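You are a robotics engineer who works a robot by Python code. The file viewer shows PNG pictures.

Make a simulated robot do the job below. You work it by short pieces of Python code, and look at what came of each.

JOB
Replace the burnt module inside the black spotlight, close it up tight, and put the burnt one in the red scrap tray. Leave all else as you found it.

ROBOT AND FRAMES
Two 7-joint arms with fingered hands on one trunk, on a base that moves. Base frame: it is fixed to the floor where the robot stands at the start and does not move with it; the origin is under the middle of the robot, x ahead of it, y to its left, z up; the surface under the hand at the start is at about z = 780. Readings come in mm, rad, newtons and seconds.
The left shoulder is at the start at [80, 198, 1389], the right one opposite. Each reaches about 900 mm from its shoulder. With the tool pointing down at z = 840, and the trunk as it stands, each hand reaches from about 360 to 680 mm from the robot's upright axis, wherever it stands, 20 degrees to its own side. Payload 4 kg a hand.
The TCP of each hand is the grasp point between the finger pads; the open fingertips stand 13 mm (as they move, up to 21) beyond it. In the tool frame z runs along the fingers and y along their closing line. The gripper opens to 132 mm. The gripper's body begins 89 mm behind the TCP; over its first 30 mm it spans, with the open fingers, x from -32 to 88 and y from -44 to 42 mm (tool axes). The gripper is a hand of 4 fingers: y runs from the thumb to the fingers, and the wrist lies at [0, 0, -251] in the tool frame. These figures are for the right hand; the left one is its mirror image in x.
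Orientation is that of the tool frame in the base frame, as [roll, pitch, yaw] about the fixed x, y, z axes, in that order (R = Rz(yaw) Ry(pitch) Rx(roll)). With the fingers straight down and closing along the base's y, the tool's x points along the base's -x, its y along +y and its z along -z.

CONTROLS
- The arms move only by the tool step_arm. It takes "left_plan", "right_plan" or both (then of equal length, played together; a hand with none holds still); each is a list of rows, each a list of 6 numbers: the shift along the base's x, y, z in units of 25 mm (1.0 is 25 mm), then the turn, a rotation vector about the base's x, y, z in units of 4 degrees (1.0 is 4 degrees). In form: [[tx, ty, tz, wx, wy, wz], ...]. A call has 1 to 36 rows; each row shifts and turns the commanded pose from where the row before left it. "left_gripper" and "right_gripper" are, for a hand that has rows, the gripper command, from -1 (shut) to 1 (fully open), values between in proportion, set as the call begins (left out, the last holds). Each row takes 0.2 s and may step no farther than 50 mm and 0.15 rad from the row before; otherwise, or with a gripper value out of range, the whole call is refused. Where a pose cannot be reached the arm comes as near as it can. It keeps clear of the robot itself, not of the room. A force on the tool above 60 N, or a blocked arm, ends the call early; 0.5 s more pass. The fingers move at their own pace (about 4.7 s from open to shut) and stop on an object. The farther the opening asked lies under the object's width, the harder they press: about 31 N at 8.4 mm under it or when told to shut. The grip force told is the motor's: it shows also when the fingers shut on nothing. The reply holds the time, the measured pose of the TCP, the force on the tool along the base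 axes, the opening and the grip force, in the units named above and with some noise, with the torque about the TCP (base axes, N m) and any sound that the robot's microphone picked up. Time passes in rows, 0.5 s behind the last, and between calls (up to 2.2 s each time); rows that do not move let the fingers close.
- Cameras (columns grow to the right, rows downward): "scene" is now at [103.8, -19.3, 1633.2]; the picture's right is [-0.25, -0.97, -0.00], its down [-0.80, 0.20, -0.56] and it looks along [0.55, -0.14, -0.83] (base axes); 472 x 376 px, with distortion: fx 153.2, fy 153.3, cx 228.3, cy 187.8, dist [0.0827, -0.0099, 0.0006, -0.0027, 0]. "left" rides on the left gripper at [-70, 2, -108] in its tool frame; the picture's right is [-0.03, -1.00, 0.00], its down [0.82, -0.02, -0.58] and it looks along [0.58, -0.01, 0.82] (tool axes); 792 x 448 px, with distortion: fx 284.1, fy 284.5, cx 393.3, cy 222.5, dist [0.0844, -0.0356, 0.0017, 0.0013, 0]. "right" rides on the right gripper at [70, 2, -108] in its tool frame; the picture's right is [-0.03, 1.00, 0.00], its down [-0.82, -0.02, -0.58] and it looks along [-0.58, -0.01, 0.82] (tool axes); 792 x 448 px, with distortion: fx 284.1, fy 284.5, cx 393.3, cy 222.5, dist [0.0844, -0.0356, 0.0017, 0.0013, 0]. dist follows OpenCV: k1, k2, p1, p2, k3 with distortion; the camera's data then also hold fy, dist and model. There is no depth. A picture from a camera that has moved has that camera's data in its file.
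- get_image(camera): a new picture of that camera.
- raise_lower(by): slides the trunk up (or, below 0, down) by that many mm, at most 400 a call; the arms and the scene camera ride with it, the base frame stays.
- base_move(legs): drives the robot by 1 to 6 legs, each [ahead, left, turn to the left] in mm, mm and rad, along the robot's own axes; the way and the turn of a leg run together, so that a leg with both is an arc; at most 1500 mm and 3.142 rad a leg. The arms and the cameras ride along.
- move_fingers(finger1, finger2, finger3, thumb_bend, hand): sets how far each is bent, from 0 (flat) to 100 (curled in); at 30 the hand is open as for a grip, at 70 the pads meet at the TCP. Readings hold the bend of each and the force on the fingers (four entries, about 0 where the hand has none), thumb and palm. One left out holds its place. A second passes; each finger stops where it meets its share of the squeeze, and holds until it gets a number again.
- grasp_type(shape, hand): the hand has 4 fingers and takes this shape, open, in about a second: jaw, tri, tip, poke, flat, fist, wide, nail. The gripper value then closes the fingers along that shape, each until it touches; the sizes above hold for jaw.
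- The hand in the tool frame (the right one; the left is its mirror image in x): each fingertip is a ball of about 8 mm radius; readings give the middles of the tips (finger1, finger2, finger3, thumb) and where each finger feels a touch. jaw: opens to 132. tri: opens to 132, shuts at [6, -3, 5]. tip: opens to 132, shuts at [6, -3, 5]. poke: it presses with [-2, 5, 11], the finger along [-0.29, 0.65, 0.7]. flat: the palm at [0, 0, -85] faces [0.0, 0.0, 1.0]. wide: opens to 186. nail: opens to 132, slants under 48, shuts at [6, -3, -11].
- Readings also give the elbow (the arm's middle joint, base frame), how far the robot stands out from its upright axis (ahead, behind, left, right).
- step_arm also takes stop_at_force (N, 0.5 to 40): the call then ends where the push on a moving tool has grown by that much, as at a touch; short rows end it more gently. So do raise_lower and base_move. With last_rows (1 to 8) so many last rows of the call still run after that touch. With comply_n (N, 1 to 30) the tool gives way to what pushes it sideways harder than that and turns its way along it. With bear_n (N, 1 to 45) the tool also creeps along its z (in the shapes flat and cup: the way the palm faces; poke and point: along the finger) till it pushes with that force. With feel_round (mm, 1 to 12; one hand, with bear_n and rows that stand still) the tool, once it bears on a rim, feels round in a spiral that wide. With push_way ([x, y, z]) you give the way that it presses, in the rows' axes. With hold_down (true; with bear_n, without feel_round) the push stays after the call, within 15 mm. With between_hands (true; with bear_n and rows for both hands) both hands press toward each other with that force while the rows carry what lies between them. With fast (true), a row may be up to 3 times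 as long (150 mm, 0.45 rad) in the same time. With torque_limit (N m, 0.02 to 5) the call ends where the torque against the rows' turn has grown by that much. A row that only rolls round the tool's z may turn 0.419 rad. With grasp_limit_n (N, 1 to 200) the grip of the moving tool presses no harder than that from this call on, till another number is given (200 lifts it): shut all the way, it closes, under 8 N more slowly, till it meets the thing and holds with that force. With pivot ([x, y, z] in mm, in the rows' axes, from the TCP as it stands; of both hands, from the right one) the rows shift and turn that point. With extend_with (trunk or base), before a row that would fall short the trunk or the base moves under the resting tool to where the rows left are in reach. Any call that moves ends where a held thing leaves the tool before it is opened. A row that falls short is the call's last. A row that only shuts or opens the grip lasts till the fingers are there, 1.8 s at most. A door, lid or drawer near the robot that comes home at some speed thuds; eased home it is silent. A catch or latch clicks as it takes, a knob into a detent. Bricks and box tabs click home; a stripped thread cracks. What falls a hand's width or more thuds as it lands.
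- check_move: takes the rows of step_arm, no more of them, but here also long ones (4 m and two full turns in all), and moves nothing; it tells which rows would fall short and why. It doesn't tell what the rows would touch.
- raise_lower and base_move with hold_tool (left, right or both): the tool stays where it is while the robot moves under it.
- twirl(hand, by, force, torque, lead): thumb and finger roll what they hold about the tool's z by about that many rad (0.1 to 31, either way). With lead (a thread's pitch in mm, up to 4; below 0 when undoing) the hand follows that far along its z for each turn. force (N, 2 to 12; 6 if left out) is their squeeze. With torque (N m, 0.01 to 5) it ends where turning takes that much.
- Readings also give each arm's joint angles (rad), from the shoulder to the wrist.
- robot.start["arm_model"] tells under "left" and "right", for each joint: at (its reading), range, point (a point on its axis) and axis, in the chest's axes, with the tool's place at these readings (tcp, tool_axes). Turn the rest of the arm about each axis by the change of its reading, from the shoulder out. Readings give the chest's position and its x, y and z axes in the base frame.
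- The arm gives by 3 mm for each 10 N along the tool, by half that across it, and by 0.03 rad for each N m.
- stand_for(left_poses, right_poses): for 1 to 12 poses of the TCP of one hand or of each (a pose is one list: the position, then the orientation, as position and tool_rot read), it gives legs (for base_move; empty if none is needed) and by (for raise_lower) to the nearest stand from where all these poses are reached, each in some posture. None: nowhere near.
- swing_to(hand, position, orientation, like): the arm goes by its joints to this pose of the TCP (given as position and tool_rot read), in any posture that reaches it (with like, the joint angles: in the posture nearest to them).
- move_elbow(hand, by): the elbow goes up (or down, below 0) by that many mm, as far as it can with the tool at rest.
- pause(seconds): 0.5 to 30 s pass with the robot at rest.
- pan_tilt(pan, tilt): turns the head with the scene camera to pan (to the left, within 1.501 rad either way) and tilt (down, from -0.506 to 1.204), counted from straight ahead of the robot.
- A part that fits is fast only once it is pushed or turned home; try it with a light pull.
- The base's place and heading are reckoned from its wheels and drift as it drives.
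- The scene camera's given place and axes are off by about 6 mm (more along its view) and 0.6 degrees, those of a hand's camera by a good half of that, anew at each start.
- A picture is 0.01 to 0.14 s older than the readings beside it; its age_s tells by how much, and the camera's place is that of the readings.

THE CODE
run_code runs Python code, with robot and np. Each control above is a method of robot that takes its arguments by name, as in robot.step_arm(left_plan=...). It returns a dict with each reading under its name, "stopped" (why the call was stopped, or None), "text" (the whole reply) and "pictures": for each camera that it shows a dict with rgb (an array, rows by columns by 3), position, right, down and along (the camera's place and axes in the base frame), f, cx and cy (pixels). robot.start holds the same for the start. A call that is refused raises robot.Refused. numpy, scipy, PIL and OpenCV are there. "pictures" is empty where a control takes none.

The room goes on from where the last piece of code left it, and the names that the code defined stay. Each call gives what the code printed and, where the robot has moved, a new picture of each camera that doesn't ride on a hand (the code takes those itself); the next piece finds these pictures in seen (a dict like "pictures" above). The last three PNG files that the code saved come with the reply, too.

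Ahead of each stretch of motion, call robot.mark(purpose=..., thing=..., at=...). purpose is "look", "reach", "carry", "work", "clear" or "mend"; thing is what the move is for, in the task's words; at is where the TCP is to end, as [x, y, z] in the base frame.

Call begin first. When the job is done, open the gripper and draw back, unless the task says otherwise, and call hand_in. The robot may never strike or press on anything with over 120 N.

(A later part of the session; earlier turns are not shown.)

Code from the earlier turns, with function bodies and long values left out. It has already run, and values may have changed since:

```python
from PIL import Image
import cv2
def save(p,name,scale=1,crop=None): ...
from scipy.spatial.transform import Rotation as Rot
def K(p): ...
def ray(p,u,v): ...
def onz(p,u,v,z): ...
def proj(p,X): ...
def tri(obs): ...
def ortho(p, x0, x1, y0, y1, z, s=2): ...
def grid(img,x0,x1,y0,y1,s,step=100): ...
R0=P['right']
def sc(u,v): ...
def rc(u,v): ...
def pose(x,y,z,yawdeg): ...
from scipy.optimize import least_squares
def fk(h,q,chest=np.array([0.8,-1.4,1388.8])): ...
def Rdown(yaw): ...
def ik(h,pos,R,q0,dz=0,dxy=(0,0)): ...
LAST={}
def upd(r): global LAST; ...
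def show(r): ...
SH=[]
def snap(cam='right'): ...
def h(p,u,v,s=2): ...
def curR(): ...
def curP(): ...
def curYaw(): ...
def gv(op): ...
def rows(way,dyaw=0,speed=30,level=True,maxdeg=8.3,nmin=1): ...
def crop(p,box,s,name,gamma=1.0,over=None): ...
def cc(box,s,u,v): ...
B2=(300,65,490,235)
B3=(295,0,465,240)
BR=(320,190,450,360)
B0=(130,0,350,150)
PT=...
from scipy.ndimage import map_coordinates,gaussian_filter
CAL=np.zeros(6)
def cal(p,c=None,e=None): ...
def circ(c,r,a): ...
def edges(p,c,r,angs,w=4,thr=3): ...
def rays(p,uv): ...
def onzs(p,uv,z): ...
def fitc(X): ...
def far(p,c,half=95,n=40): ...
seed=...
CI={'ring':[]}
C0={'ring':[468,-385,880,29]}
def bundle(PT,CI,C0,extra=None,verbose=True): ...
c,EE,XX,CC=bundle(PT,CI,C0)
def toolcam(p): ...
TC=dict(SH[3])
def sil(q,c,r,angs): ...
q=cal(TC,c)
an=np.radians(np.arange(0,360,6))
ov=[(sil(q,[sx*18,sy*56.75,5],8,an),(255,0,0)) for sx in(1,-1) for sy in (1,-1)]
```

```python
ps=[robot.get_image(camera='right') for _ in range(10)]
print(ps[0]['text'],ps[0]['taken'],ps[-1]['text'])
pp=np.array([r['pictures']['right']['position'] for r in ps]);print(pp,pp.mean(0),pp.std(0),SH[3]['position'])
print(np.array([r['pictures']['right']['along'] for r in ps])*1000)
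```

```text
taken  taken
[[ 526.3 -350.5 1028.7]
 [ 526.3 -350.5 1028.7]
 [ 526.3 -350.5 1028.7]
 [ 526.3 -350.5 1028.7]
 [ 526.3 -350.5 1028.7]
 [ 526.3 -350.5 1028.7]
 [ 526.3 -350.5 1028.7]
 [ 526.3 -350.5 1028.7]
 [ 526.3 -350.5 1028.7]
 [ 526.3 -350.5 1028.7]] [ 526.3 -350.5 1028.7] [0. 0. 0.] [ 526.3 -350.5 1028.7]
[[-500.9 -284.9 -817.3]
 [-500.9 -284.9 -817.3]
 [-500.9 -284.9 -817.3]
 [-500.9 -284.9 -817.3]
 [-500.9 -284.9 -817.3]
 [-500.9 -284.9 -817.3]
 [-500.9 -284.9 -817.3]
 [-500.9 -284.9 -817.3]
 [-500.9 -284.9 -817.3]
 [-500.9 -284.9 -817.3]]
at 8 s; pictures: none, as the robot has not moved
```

```python
Mt=np.stack([TC['right'],TC['down'],TC['along']],1);u_,_,vt=np.linalg.svd(Mt);Mt=u_@vt
def toolpose(p):
    M=np.stack([p['right'],p['down'],p['along']],1).astype(float);u,_,vt=np.linalg.svd(M);R=u@vt@Mt.T
    return p['position']-R@TC['position'],R
for i in (4,0,2,3):
    t,R=toolpose(SH[i]);l=SH[i].get('last',robot.start);print(i,t,np.round(Rot.from_matrix(R).as_euler('xyz'),4).tolist(),l['right_position'],l['right_tool_rot'])
def tipedges(p,q,c,angs,w=4):
    img=gaussian_filter(p['rgb'].astype(float),(0.5,0.5,0));uv=sil(q,c,8,angs);uv2=sil(q,c,8.5,angs);out=[]
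    for a,b in zip(uv,uv2):
        n=(b-a)/np.linalg.norm(b-a);t=np.arange(-w,w+.01,.1);pts=a+t[:,None]*n
        pr=np.stack([map_coordinates(img[...,k],[pts[:,1],pts[:,0]],order=3,prefilter=False) for k in range(3)],1)
        g=np.linalg.norm(np.gradient(pr,.1,axis=0),axis=1);i=g.argmax()
        if 2<i<len(t)-3: out.append(pts[i])
    return np.array(out)
TE=[]
q=cal(TC,c)
for i,yy in ((3,56.75),(2,56.75),(0,73.95)):
    for sx in (1,-1):
        for sy in (1,-1):
            an=np.radians(np.linspace(-85,20,10)) if sy<0 else np.radians(np.linspace(160,265,10))
            cc_=np.array([sx*18,sy*yy,5.]);TE.append((cc_,tipedges(SH[i],q,cc_,an,5)))
def tipres(c,raw=False):
    q=cal(TC,c);out=[]
    for cc_,e in TE:
        d=rays(q,e);d/=np.linalg.norm(d,axis=1,keepdims=True);out.append(np.linalg.norm(np.cross(d,cc_-q['position']),axis=1))
    o=np.concatenate(out)
    if raw: return out
    return np.r_[(o-o.mean())/.5,(o.mean()-8)/.3]
c,EE,XX,CC=bundle(PT,CI,C0,tipres)
for o in tipres(c,True): print(o)
```

```text
4 [ 293.06 -352.27  971.27] [3.1413, -0.0004, 3.1416] [295.3, -353.0, 970.4] [3.142, 0.0, -3.141]
0 [ 473.94 -257.56  972.52] [-3.1402, 0.0002, -2.6278] [474.6, -257.3, 972.3] [3.14, -0.002, -2.627]
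2 [ 468.36 -354.71  950.76] [-3.1394, -0.005, 2.0842] [472.0, -355.6, 949.8] [-3.141, -0.006, 2.082]
3 [ 465.37 -384.92  920.67] [-3.1381, -0.0005, 0.5482] [465.5, -386.4, 918.7] [-3.139, -0.001, 0.549]
cal [ 2.55 -3.51 -2.8  -7.68  4.44 -6.16] +- [0.4  0.38 0.49 2.4  2.43 1.43] rms 0.8095263548883808
  E 0 [-0.32 -0.06 -0.02  0.22  0.93  0.22]
  E 2 [ 0.45 -0.   -0.33 -0.28 -1.88 -0.18]
  E 3 [-0.05  0.07  0.13  0.1   0.25 -0.16]
  E 4 [ 0.09 -0.13  0.27  0.26 -0.05  2.69]
  sA [ 407.57 -366.55  787.97] [0.73 0.63 1.85]
  sB [ 498.43 -311.54  788.93] [0.8  0.51 2.05]
  sC [ 537.17 -376.64  789.92] [0.72 0.69 2.51]
  sD [ 447.01 -431.22  788.51] [0.67 0.85 1.77]
  cFR [ 444.38 -440.66  786.9 ] [0.69 0.9  1.78]
  cBL [ 500.63 -301.78  787.69] [0.52 0.48 1.94]
  pL [ 495.3  -345.35  832.72] [0.46 0.44 1.6 ]
  pR [ 505.86 -363.05  833.26] [0.48 0.5  1.66]
  padBL [ 677.63 -345.77  786.64] [3.47 1.11 3.26]
  modtop [ 671.27 -398.01  792.51] [3.66 1.9  3.6 ]
  ring [ 459.62 -379.28  889.34   28.48] [0.42 0.45 0.97 0.19]
[7.25 7.21 7.08 7.29 7.33 7.43 7.41 7.44 7.52 7.78]
[7.8  7.45 7.22 7.03 6.76 6.59 6.55 6.5  6.39 6.47]
[7.55 7.41 7.27 7.25 7.2  7.11 7.13 7.07 6.98 7.1 ]
[7.33 7.51 7.37 7.38 7.38 7.36 7.22 7.28 7.48 7.47]
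[7.21 7.21 7.04 7.2  7.29 7.31 7.37 7.36 7.4  7.78]
[7.8  7.49 7.22 6.99 6.81 6.68 6.59 6.62 6.47 6.51]
[7.36 7.26 7.18 7.06 7.05 6.96 7.04 7.17 9.92]
[7.38 7.51 7.47 7.43 7.38 7.46 7.27 7.28 7.43 7.42]
[8.12 8.18 8.14 8.11 8.21 8.03 7.93 7.95 7.76 7.29]
[8.15 8.29 8.37 8.78 8.45 8.26 8.05 8.05 9.01 9.01]
[8.59 8.45 8.25 8.12 8.06 7.65 7.57 7.35 7.19 7.03]
[7.61 7.88 8.04 8.09 8.19 8.23 8.17 8.22 8.4  8.62]
at 8 s; pictures: none, as the robot has not moved
```

```python
CAL=c.copy()
AX=CC['ring'][:2].copy()
def oncyl(p,u,v,ax,r,farside=False):
    o,d=ray(p,u,v);a=d[:2]@d[:2];b=2*d[:2]@(o[:2]-ax);cq=(o[:2]-ax)@(o[:2]-ax)-r*r
    t=(-b+(1 if farside else -1)*np.sqrt(b*b-4*a*cq))/2/a;return o+t*d
q4=cal(SH[4],e=EE[4]);q3=cal(SH[3],e=EE[3]);q2=cal(SH[2],e=EE[2])
for v in (772,738,640): print(oncyl(q4,*cc(BR,8,385,v),AX,28.5))
print('cup',oncyl(q4,*cc(BR,8,410,347),AX,28))
for v in (815,793,735): print(oncyl(q3,*cc(B3,6,480,v),AX,28.5))
print('inner',[np.linalg.norm(onz(q3,*cc(B3,6,*x),889)[:2]-AX) for x in [(235,1090),(715,1090),(480,897),(485,1328)]])
print('hole centre',tri([(q3,)+cc(B3,6,488,1010),(q2,)+cc(B2,6,378,632)]))
print('hole',[onz(q3,*cc(B3,6,*x),866) for x in [(382,1010),(595,1010)]])
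print('new module',[onz(q4,*cc(BR,8,*x),796) for x in [(297,1197),(472,1200),(384,1200)]])
```

```text
[ 431.3  -376.11  889.13]
[ 431.25 -376.51  883.68]
[ 431.16 -377.75  866.91]
cup [ 431.63 -378.56  804.11]
[ 484.92 -366.15  887.19]
[ 484.77 -365.87  881.66]
[ 484.33 -365.07  865.26]
inner [np.float64(22.127775649530097), np.float64(22.406178744903805), np.float64(22.160540608913674), np.float64(22.731366766948348)]
hole centre (array([ 459.74, -378.98,  863.87]), [0.1, 0.1])
hole [array([ 455.07, -369.25,  866.  ]), array([ 466.22, -388.2 ,  866.  ])]
new module [array([ 665.22, -417.28,  796.  ]), array([ 667.22, -380.09,  796.  ]), array([ 666.79, -398.86,  796.  ])]
at 8 s; pictures: none, as the robot has not moved
```

```python
def here():
    p=robot.get_image(camera='right')['pictures']['right'];return toolpose(p)
def curP(): return here()[0]
def curR(): return here()[1]
def st():
    t,R=here();print('   TCP',t,'yaw %.1f'%np.degrees(np.arctan2(-R[1,0],-R[0,0])),'tilt mrad',R[:2,2]*1000)
Z=[0.]*6
r=robot.step_arm(right_plan=rows([(459.5,-379.3,903),(459.5,-379.3,880)],-20,speed=9),right_gripper=gv(66));show(r);st()
p=snap();save(p,'a.png',2)
r=robot.step_arm(right_plan=[Z]*6,right_gripper=-1);show(r);st()
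print(r['right_fingertips'])
p=snap();save(p,'b.png',2)
```

```text
t 9.4 stopped None pos [459.9, -380.4, 879.8] rot [3.141, 0.002, 0.206] F [0.0, -0.8, -0.8] T [-0.04, -0.01, 0.02] open 63.4 grip 0.1 ff [0.0, 0.0, 0.1, 0.0, 0.0, 0.0] q [1.061, -0.154, 0.038, 2.051, 2.143, 2.515, 2.964] chest [47.9, -96.3, 1392.5]
    right joints allow a turn about the tool's z of [0.0, -6.109]
   TCP [ 458.58 -377.79  880.73] yaw -168.2 tilt mrad [-1.74 -0.41]
snap 5 [ 527.7 -365.4  988.6]
t 12.5 stopped None pos [458.8, -379.9, 878.5] rot [-3.141, 0.001, 0.196] F [0.0, 0.1, -0.3] T [-0.02, 0.0, -0.03] open 41.8 grip 31.2 ff [30.9, 30.3, 28.5, 0.1, 28.9, 0.0] q [1.063, -0.155, 0.037, 2.053, 2.149, 2.51, 2.974] chest [47.8, -97.4, 1391.8]
    left_mean force [-0.01, 0.03, 0.17]
    right_mean force [0.12, 0.15, -0.08]
    right_touch [[15.4, 24.9, 4.9], [-16.2, 24.3, 3.7], [-15.5, -22.2, 4.5], [17.4, -24.2, 3.5]]
    right joints allow a turn about the tool's z of [0.0, -6.109]
   TCP [ 458.44 -380.23  880.13] yaw -168.7 tilt mrad [-3.03 -1.45]
[[18.2, 28.5, 4.5], [-18.1, 27.5, 3.7], [-17.5, -27.2, 3.8], [19.9, -26.7, 3.9]]
snap 6 [ 527.8 -368.3  987.9]
at 13 s; pictures: scene, a.png, b.png
```

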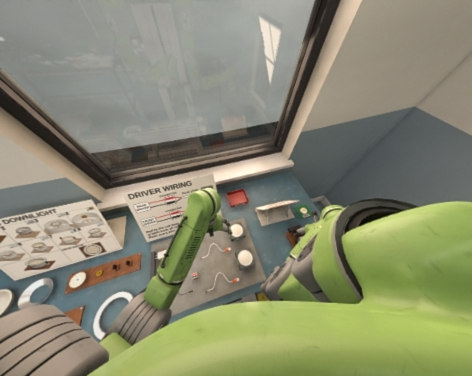

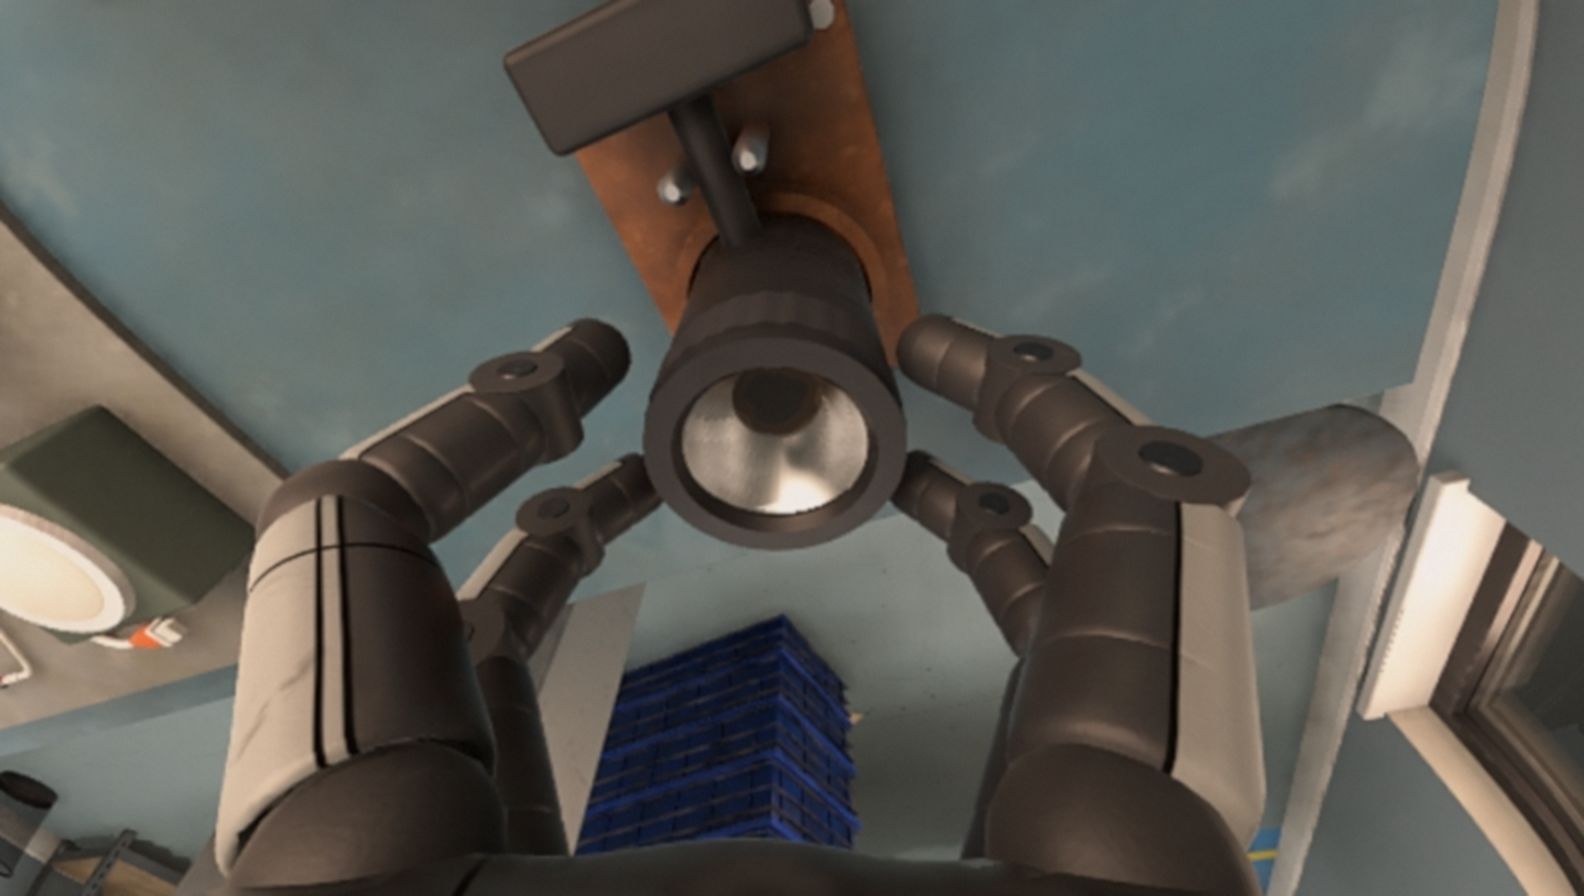

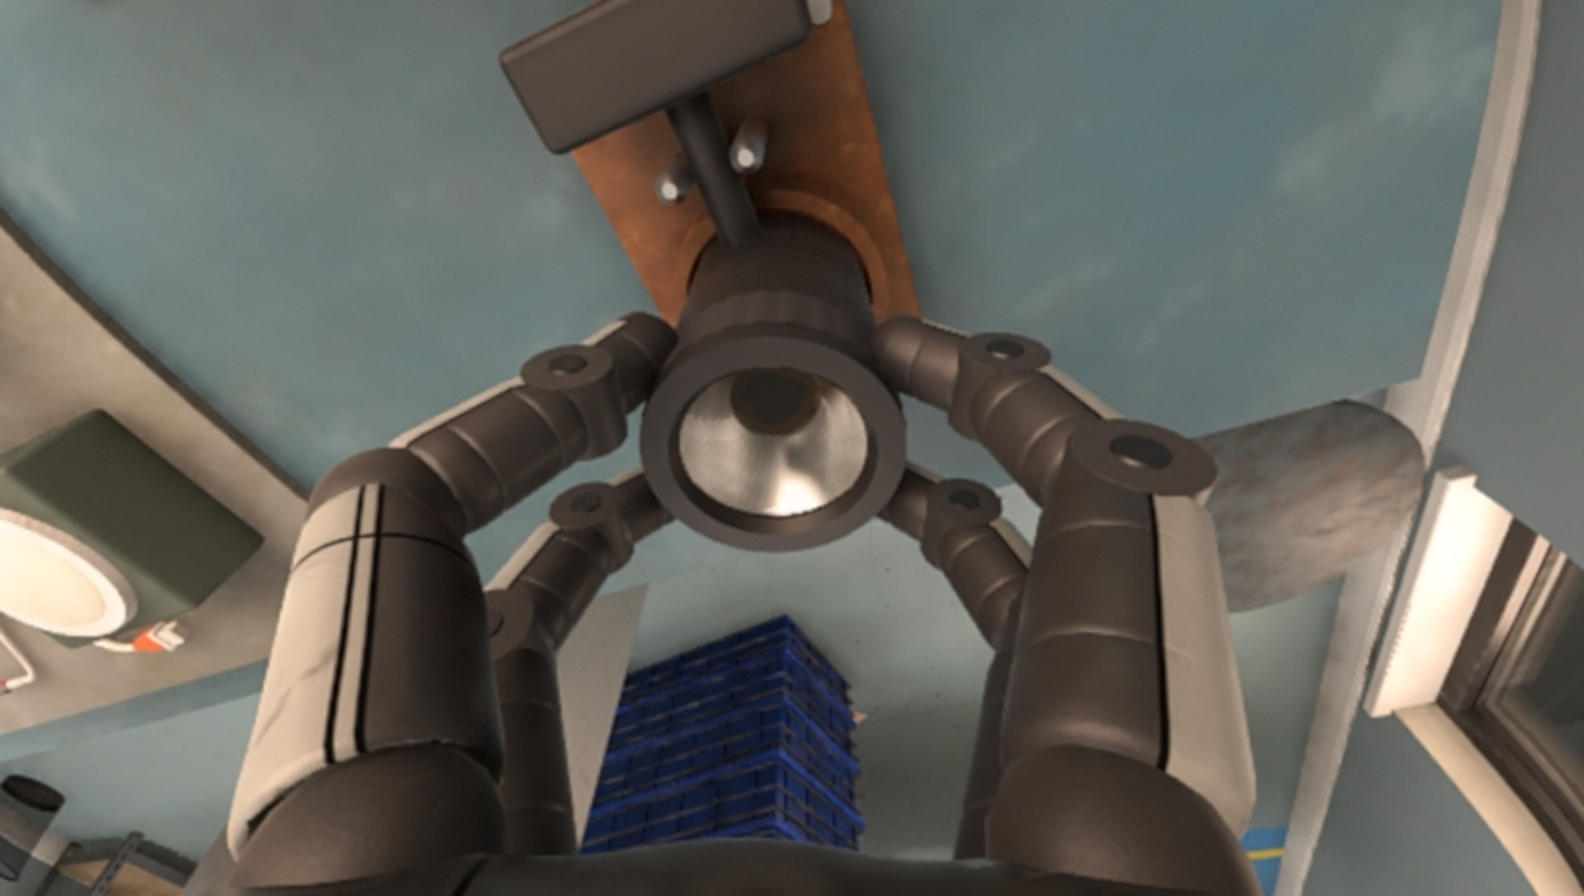

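```python
def turn(deg,lead=0,step=20,**kw):
    n=int(np.ceil(abs(deg)/step));row=[0,0,lead*deg/360/n/25,0,0,deg/n/4]
    return robot.step_arm(right_plan=[row]*n,**kw)
robot.mark(purpose='work',thing='unscrew the front ring of the spotlight',at=[459.5,-379.3,883])
r=turn(90,lead=2.5,step=10,torque_limit=2.0);show(r);st()
p=snap();save(p,'a.png',2)
```

```text
t 14.8 stopped None pos [459.9, -379.9, 879.7] rot [-3.139, 0.004, 1.773] F [1.3, -0.5, -0.5] T [-0.08, -0.02, -0.01] open 41.8 grip 31.0 ff [31.3, 31.8, 29.4, 0.1, 30.0, 0.0] q [1.061, -0.237, 0.195, 1.965, 2.166, 2.484, 1.419] chest [47.8, -97.4, 1391.8]
    right_touch [[15.9, 24.5, 5.5], [-16.0, 24.4, 5.1], [-16.4, -23.0, 4.5], [16.8, -24.2, 4.5]]
    right joints allow a turn about the tool's z of [1.571, -4.538]
   TCP [ 458.92 -379.46  880.29] yaw -78.4 tilt mrad [-1.35 -7.35]
snap 7 [ 446.9 -309.7  987.8]
at 15 s; pictures: scene, a.png
```

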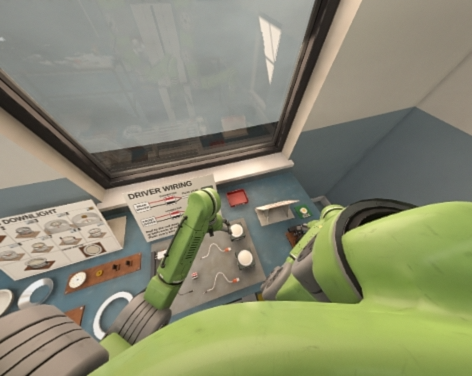

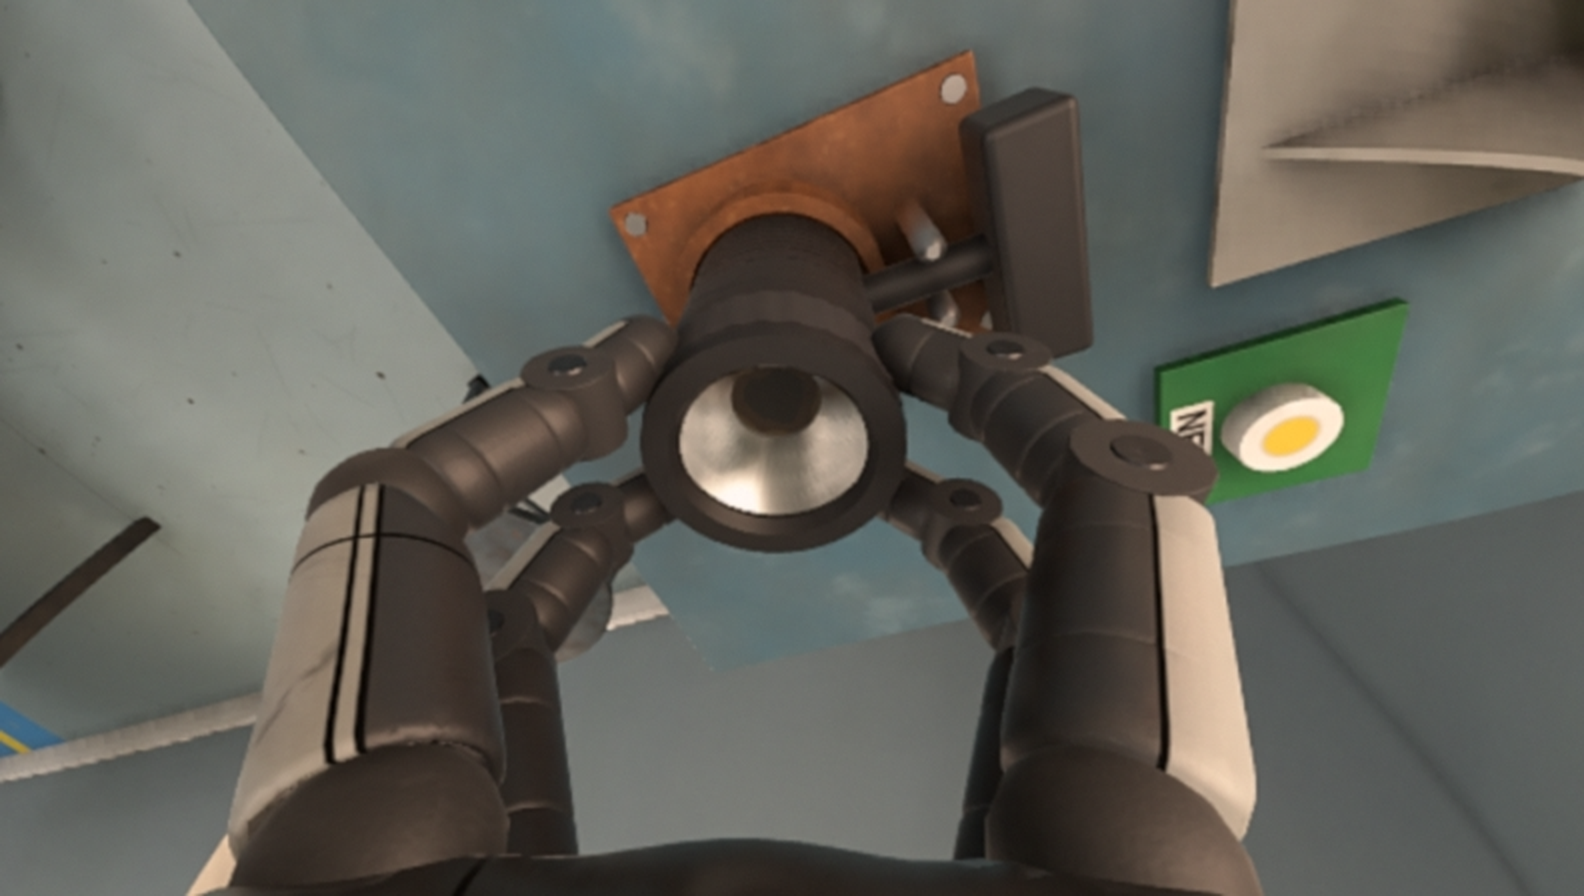

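```python
r=turn(150,lead=2.5,step=19,torque_limit=1.0);show(r);st()
p=snap();save(p,'a.png',2)
row=[0,0,2.5*17/360/25,0,0,17/4]
r=robot.step_arm(right_plan=[row]*6+[Z]*2,torque_limit=1.0);show(r);st()
p=snap();save(p,'b.png',2)
```

```text
t 16.9 stopped None pos [460.1, -380.1, 880.1] rot [-3.141, 0.004, -1.889] F [2.4, -0.9, -0.8] T [-0.01, -0.15, -0.01] open 41.9 grip 31.0 ff [30.2, 31.0, 30.7, 0.1, 31.2, 0.0] q [1.066, -0.422, 0.539, 1.752, 2.248, 2.382, -1.131] chest [48.0, -97.2, 1391.8]
    right_touch [[16.0, 25.3, 3.4], [-15.7, 23.7, 3.8], [-15.5, -23.4, 4.2], [16.5, -24.1, 3.4]]
    right joints allow a turn about the tool's z of [4.189, -1.92]
   TCP [ 459.95 -380.68  881.21] yaw 71.8 tilt mrad [0.1  3.13]
snap 8 [ 436.2 -446.9  989. ]
t 19.0 stopped None pos [458.1, -379.0, 880.4] rot [-3.139, 0.0, -0.112] F [0.9, -1.1, -4.0] T [-0.02, -0.03, 0.0] open 41.9 grip 31.0 ff [32.0, 32.3, 29.3, 0.0, 33.6, 0.0] q [1.065, -0.555, 0.777, 1.599, 2.306, 2.293, -2.845] chest [47.5, -95.9, 1391.4]
    left_mean force [-0.05, -0.02, 0.19]
    right_mean force [0.62, 0.27, -3.21]
    right_touch [[15.6, 26.2, 5.3], [-16.6, 23.8, 3.6], [-16.5, -23.0, 4.3], [17.3, -24.3, 4.2]]
    right joints allow a turn about the tool's z of [5.934, -0.175]
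   TCP [ 458.36 -378.79  882.39] yaw 173.7 tilt mrad [-2.54  1.76]
snap 9 [ 528.  -388.6  990.2]
at 19 s; pictures: scene, a.png, b.png
```

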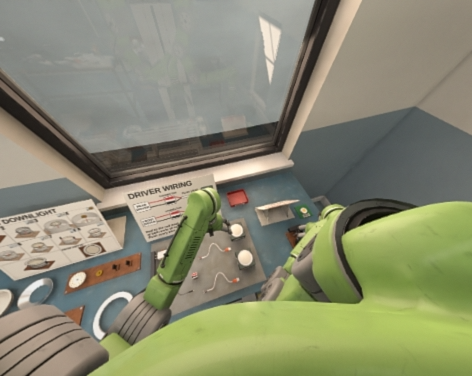

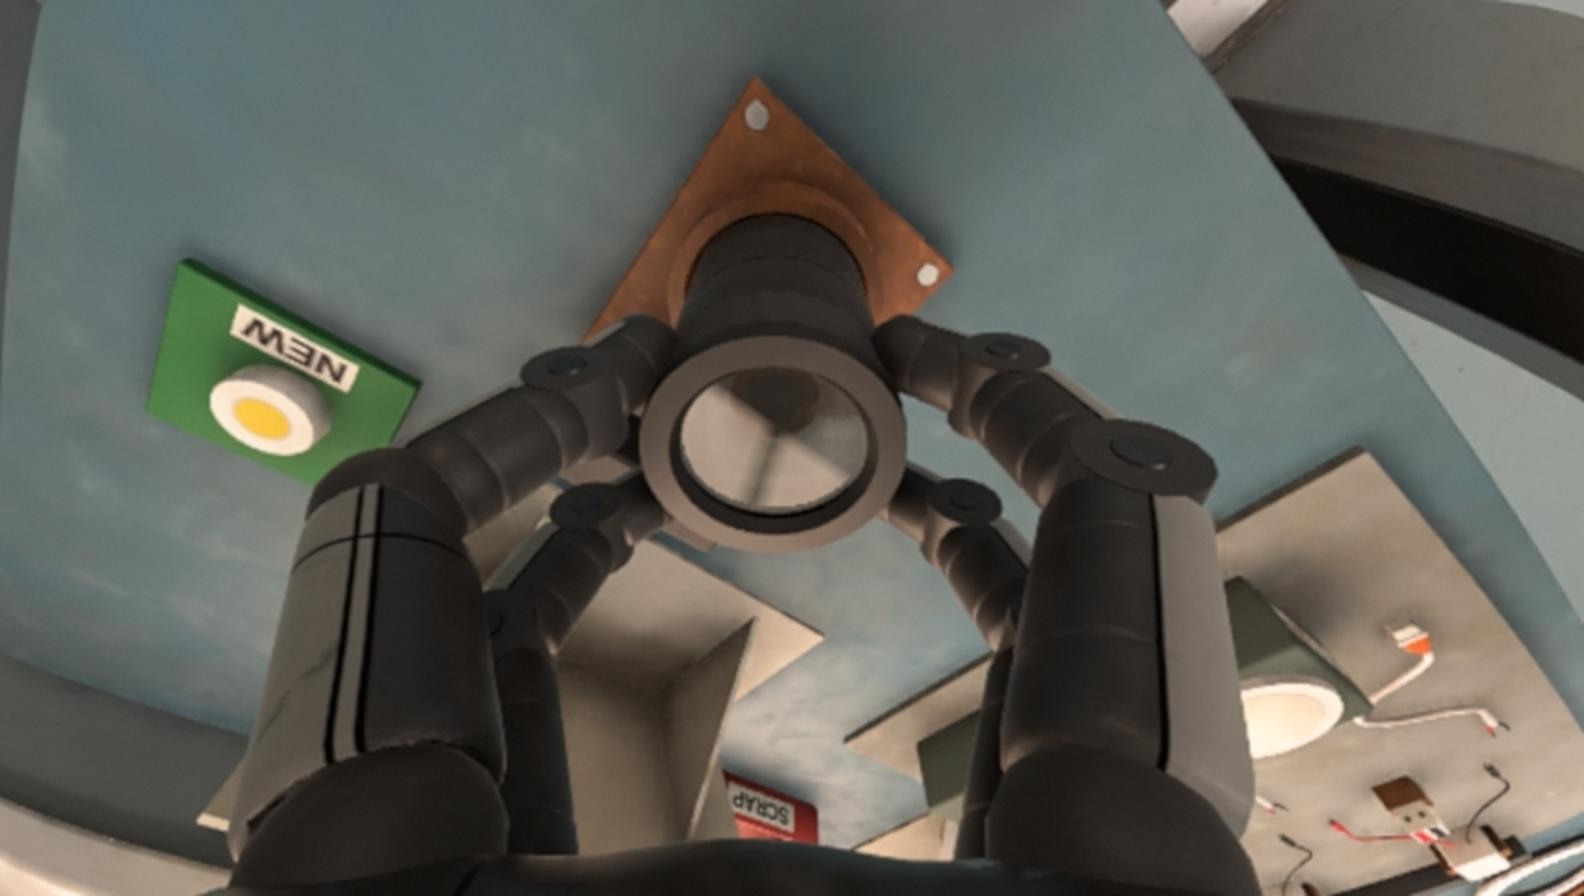

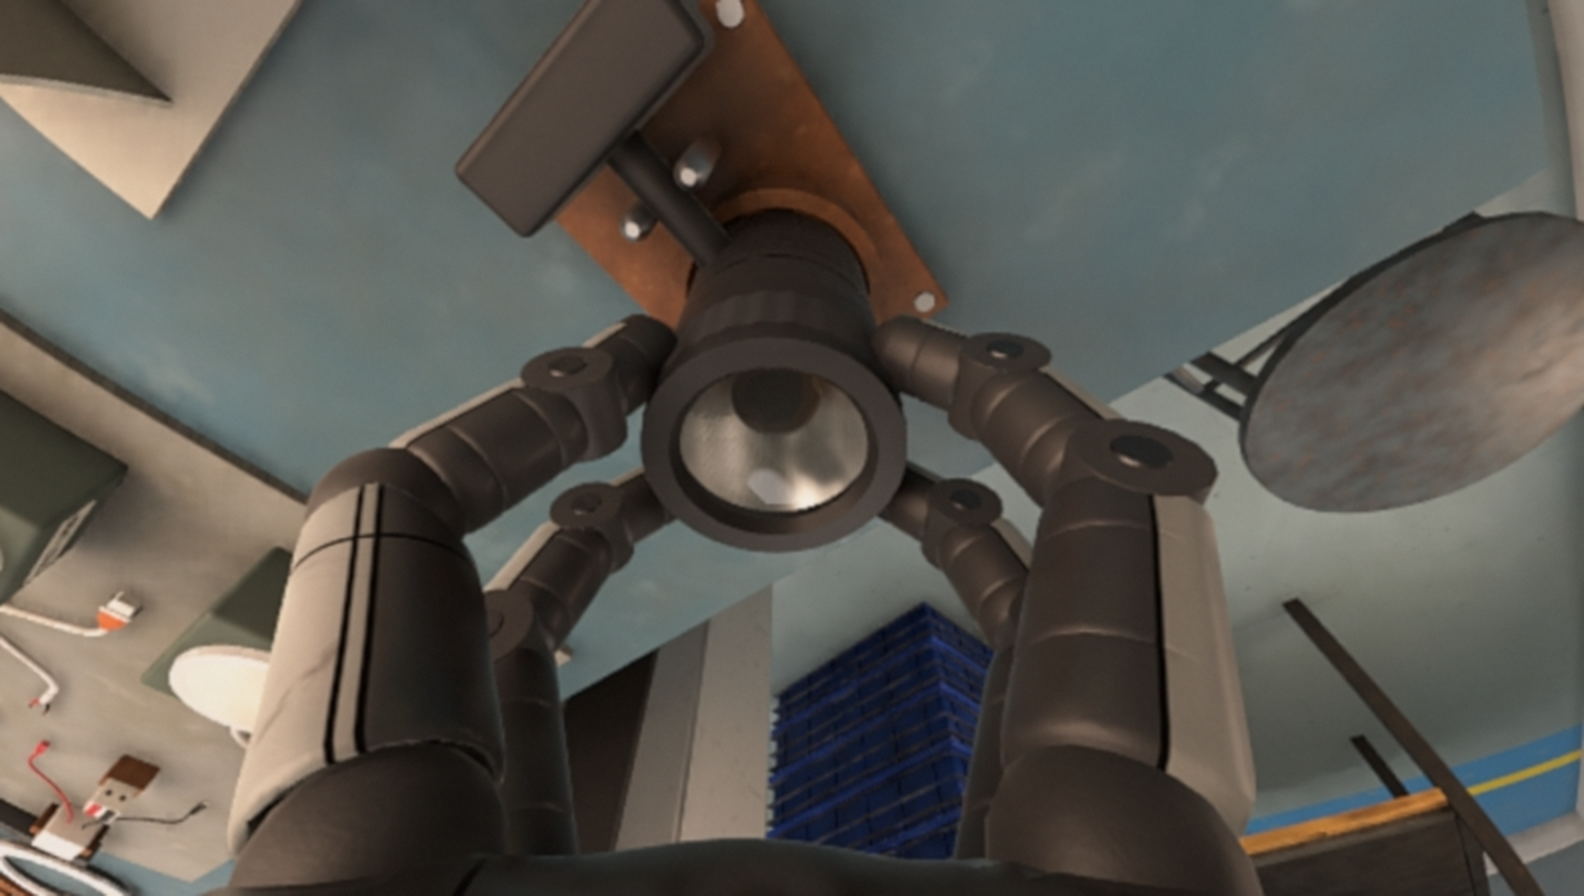

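```python
def tile(ps,box,s,name,gamma=0.6,cols=2):
    ims=[cv2.resize(((p['rgb'][box[1]:box[3],box[0]:box[2]]/255.)**gamma*255).astype(np.uint8),None,fx=s,fy=s,interpolation=cv2.INTER_CUBIC) for p in ps]
    while len(ims)%cols: ims.append(ims[0]*0)
    Image.fromarray(np.vstack([np.hstack(ims[i:i+cols]) for i in range(0,len(ims),cols)])).save(name)
tile(SH[6:10],(310,90,465,285),4,'a.png')
```

```text
at 19 s; pictures: a.png
```

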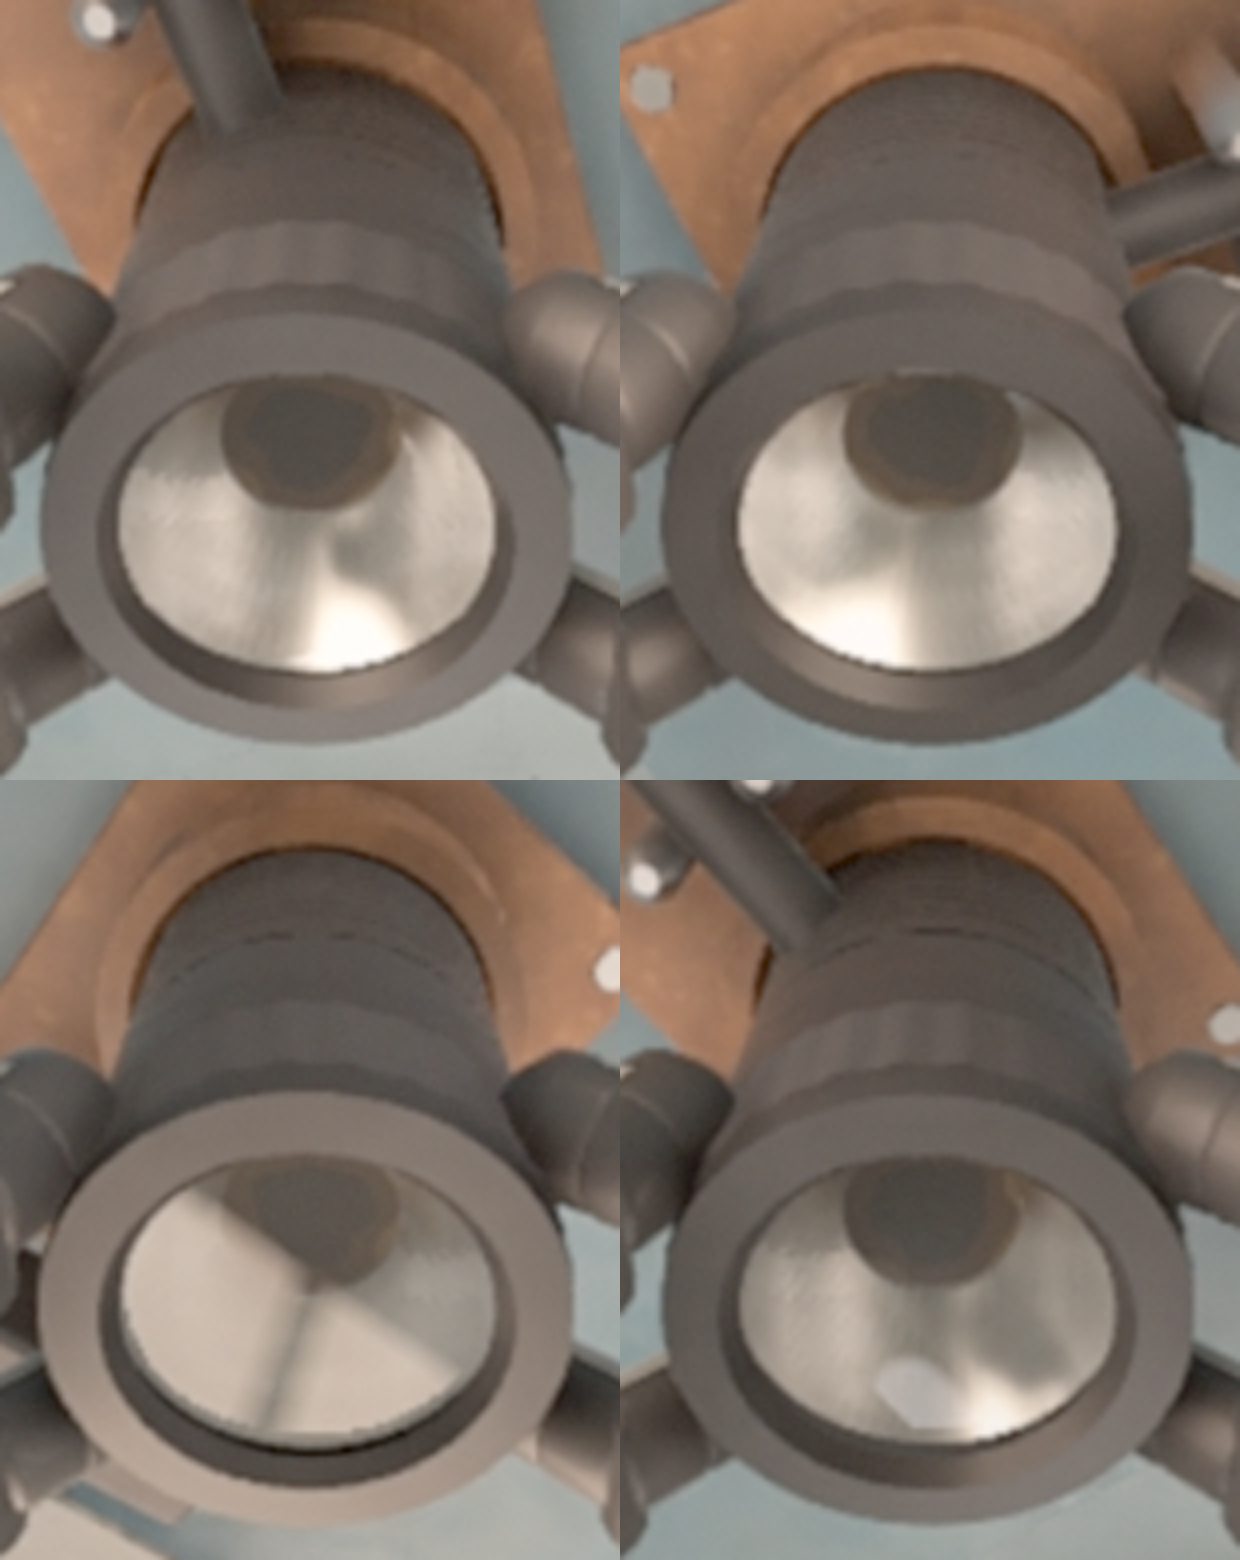

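```python
q9=cal(SH[9]);print('seam',oncyl(q9,310+(930-620)/4,90+(929-780)/4,AX,28))
r=robot.step_arm(right_plan=[[0,0,-0.8/25,0,0,0],Z,Z]+[[0,0,0,0,0,-342/15/4]]*15,right_gripper=gv(61));show(r);st()
p=snap()
r=robot.step_arm(right_plan=[Z],right_gripper=-1);show(r);st()
p=snap();save(p,'a.png',2)
```

```text
seam [ 487.39 -382.85  845.53]
t 24.9 stopped None pos [458.2, -379.0, 880.1] rot [-3.138, 0.0, 0.2] F [-0.6, -0.3, -0.5] T [0.01, -0.02, 0.01] open 61.1 grip 0.1 ff [0.0, 0.0, 0.0, 0.0, 0.0, 0.0] q [1.066, -0.169, 0.077, 2.037, 2.133, 2.534, 2.95] chest [47.1, -96.7, 1392.3]
    right joints allow a turn about the tool's z of [0.0, -6.109]
   TCP [ 458.39 -379.06  881.78] yaw -168.5 tilt mrad [-2.96  2.42]
snap 10 [ 527.7 -367.3  989.6]
t 26.4 stopped None pos [459.6, -377.8, 880.8] rot [-3.138, 0.002, 0.202] F [-0.2, 0.8, -0.2] T [-0.06, -0.05, 0.03] open 41.3 grip 31.1 ff [28.8, 29.3, 26.0, 0.0, 29.3, 0.1] q [1.065, -0.169, 0.075, 2.037, 2.136, 2.531, 2.951] chest [47.4, -96.8, 1392.3]
    left_mean force [-0.2, -0.06, -0.03]
    right_mean force [0.15, -0.05, 0.08]
    right_touch [[15.8, 25.1, 5.0], [-16.1, 24.2, 4.7], [-16.0, -23.0, 3.8], [16.7, -22.2, 4.2]]
    right joints allow a turn about the tool's z of [0.0, -6.109]
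   TCP [ 456.89 -378.56  880.87] yaw -168.4 tilt mrad [-3.09  3.25]
snap 11 [ 526.2 -366.8  988.7]
at 26 s; pictures: scene, a.png
```

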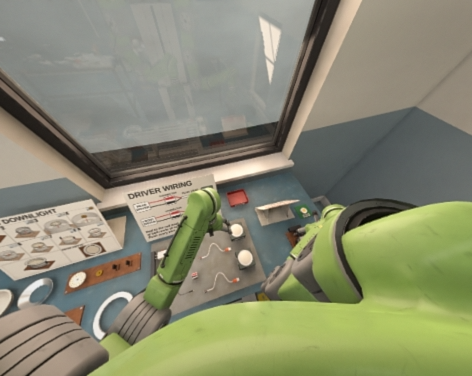

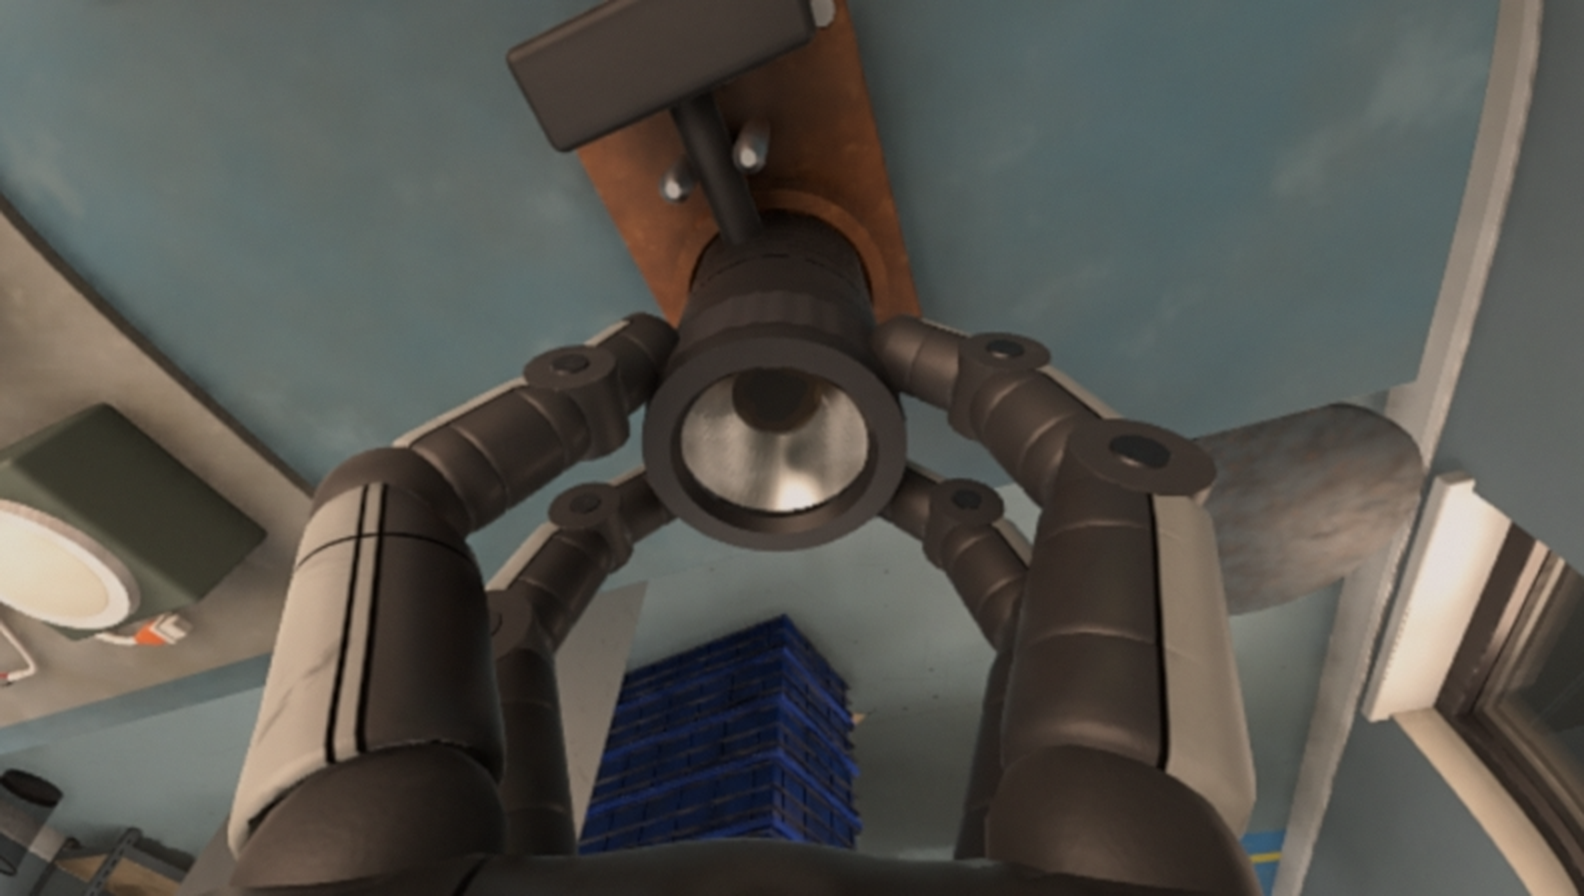

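```python
def stroke(deg,dz,still=3,**kw):
    n=int(np.ceil(abs(deg)/21));return robot.step_arm(right_plan=[[0,0,dz/n/25,0,0,deg/n/4]]*n+[Z]*still,**kw)
r=stroke(190,0.8+1.5*190/360,torque_limit=1.0);show(r);st();p=snap()
if r['right_mean force'][2]<-1.6:
    r=stroke(152,1.5*152/360,torque_limit=1.0);show(r);st();p=snap()
save(p,'a.png',2)
tile(SH[10:14],(310,90,465,285),4,'b.png')
```

```text
t 29.5 stopped None pos [461.7, -379.2, 881.5] rot [-3.141, -0.002, -2.768] F [2.4, -0.2, -3.4] T [-0.05, -0.09, -0.02] open 41.9 grip 31.4 ff [28.5, 31.3, 28.6, 0.0, 31.7, 0.1] q [1.061, -0.384, 0.471, 1.805, 2.213, 2.421, -0.276] chest [47.7, -97.3, 1391.9]
    left_mean force [-0.19, -0.18, 0.09]
    right_mean force [1.6, -0.61, -2.98]
    right_touch [[16.1, 25.0, 4.3], [-16.5, 24.4, 3.6], [-15.6, -23.5, 4.5], [17.9, -22.2, 3.9]]
    right joints allow a turn about the tool's z of [3.316, -2.793]
   TCP [ 459.89 -379.1   882.97] yaw 21.5 tilt mrad [-0.58 -3.92]
snap 12 [ 394.1 -402.5  991.1]
t 32.2 stopped None pos [461.5, -378.8, 881.9] rot [3.139, 0.001, -0.115] F [0.1, -1.5, -3.6] T [-0.05, 0.04, -0.01] open 40.9 grip 31.2 ff [29.3, 30.6, 27.7, 0.0, 31.2, 0.1] q [1.061, -0.585, 0.834, 1.56, 2.314, 2.278, -2.829] chest [48.3, -97.0, 1390.6]
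    left_mean force [-0.03, -0.12, -0.02]
    right_mean force [0.35, -0.05, -3.07]
    right_touch [[15.4, 24.7, 5.4], [-16.3, 24.2, 4.5], [-16.2, -23.3, 4.1], [16.1, -22.8, 4.0]]
    right joints allow a turn about the tool's z of [5.934, -0.175]
   TCP [ 459.67 -378.55  883.45] yaw 173.5 tilt mrad [-3.75 -0.76]
snap 13 [ 529.4 -388.4  991.2]
at 32 s; pictures: scene, a.png, b.png
```

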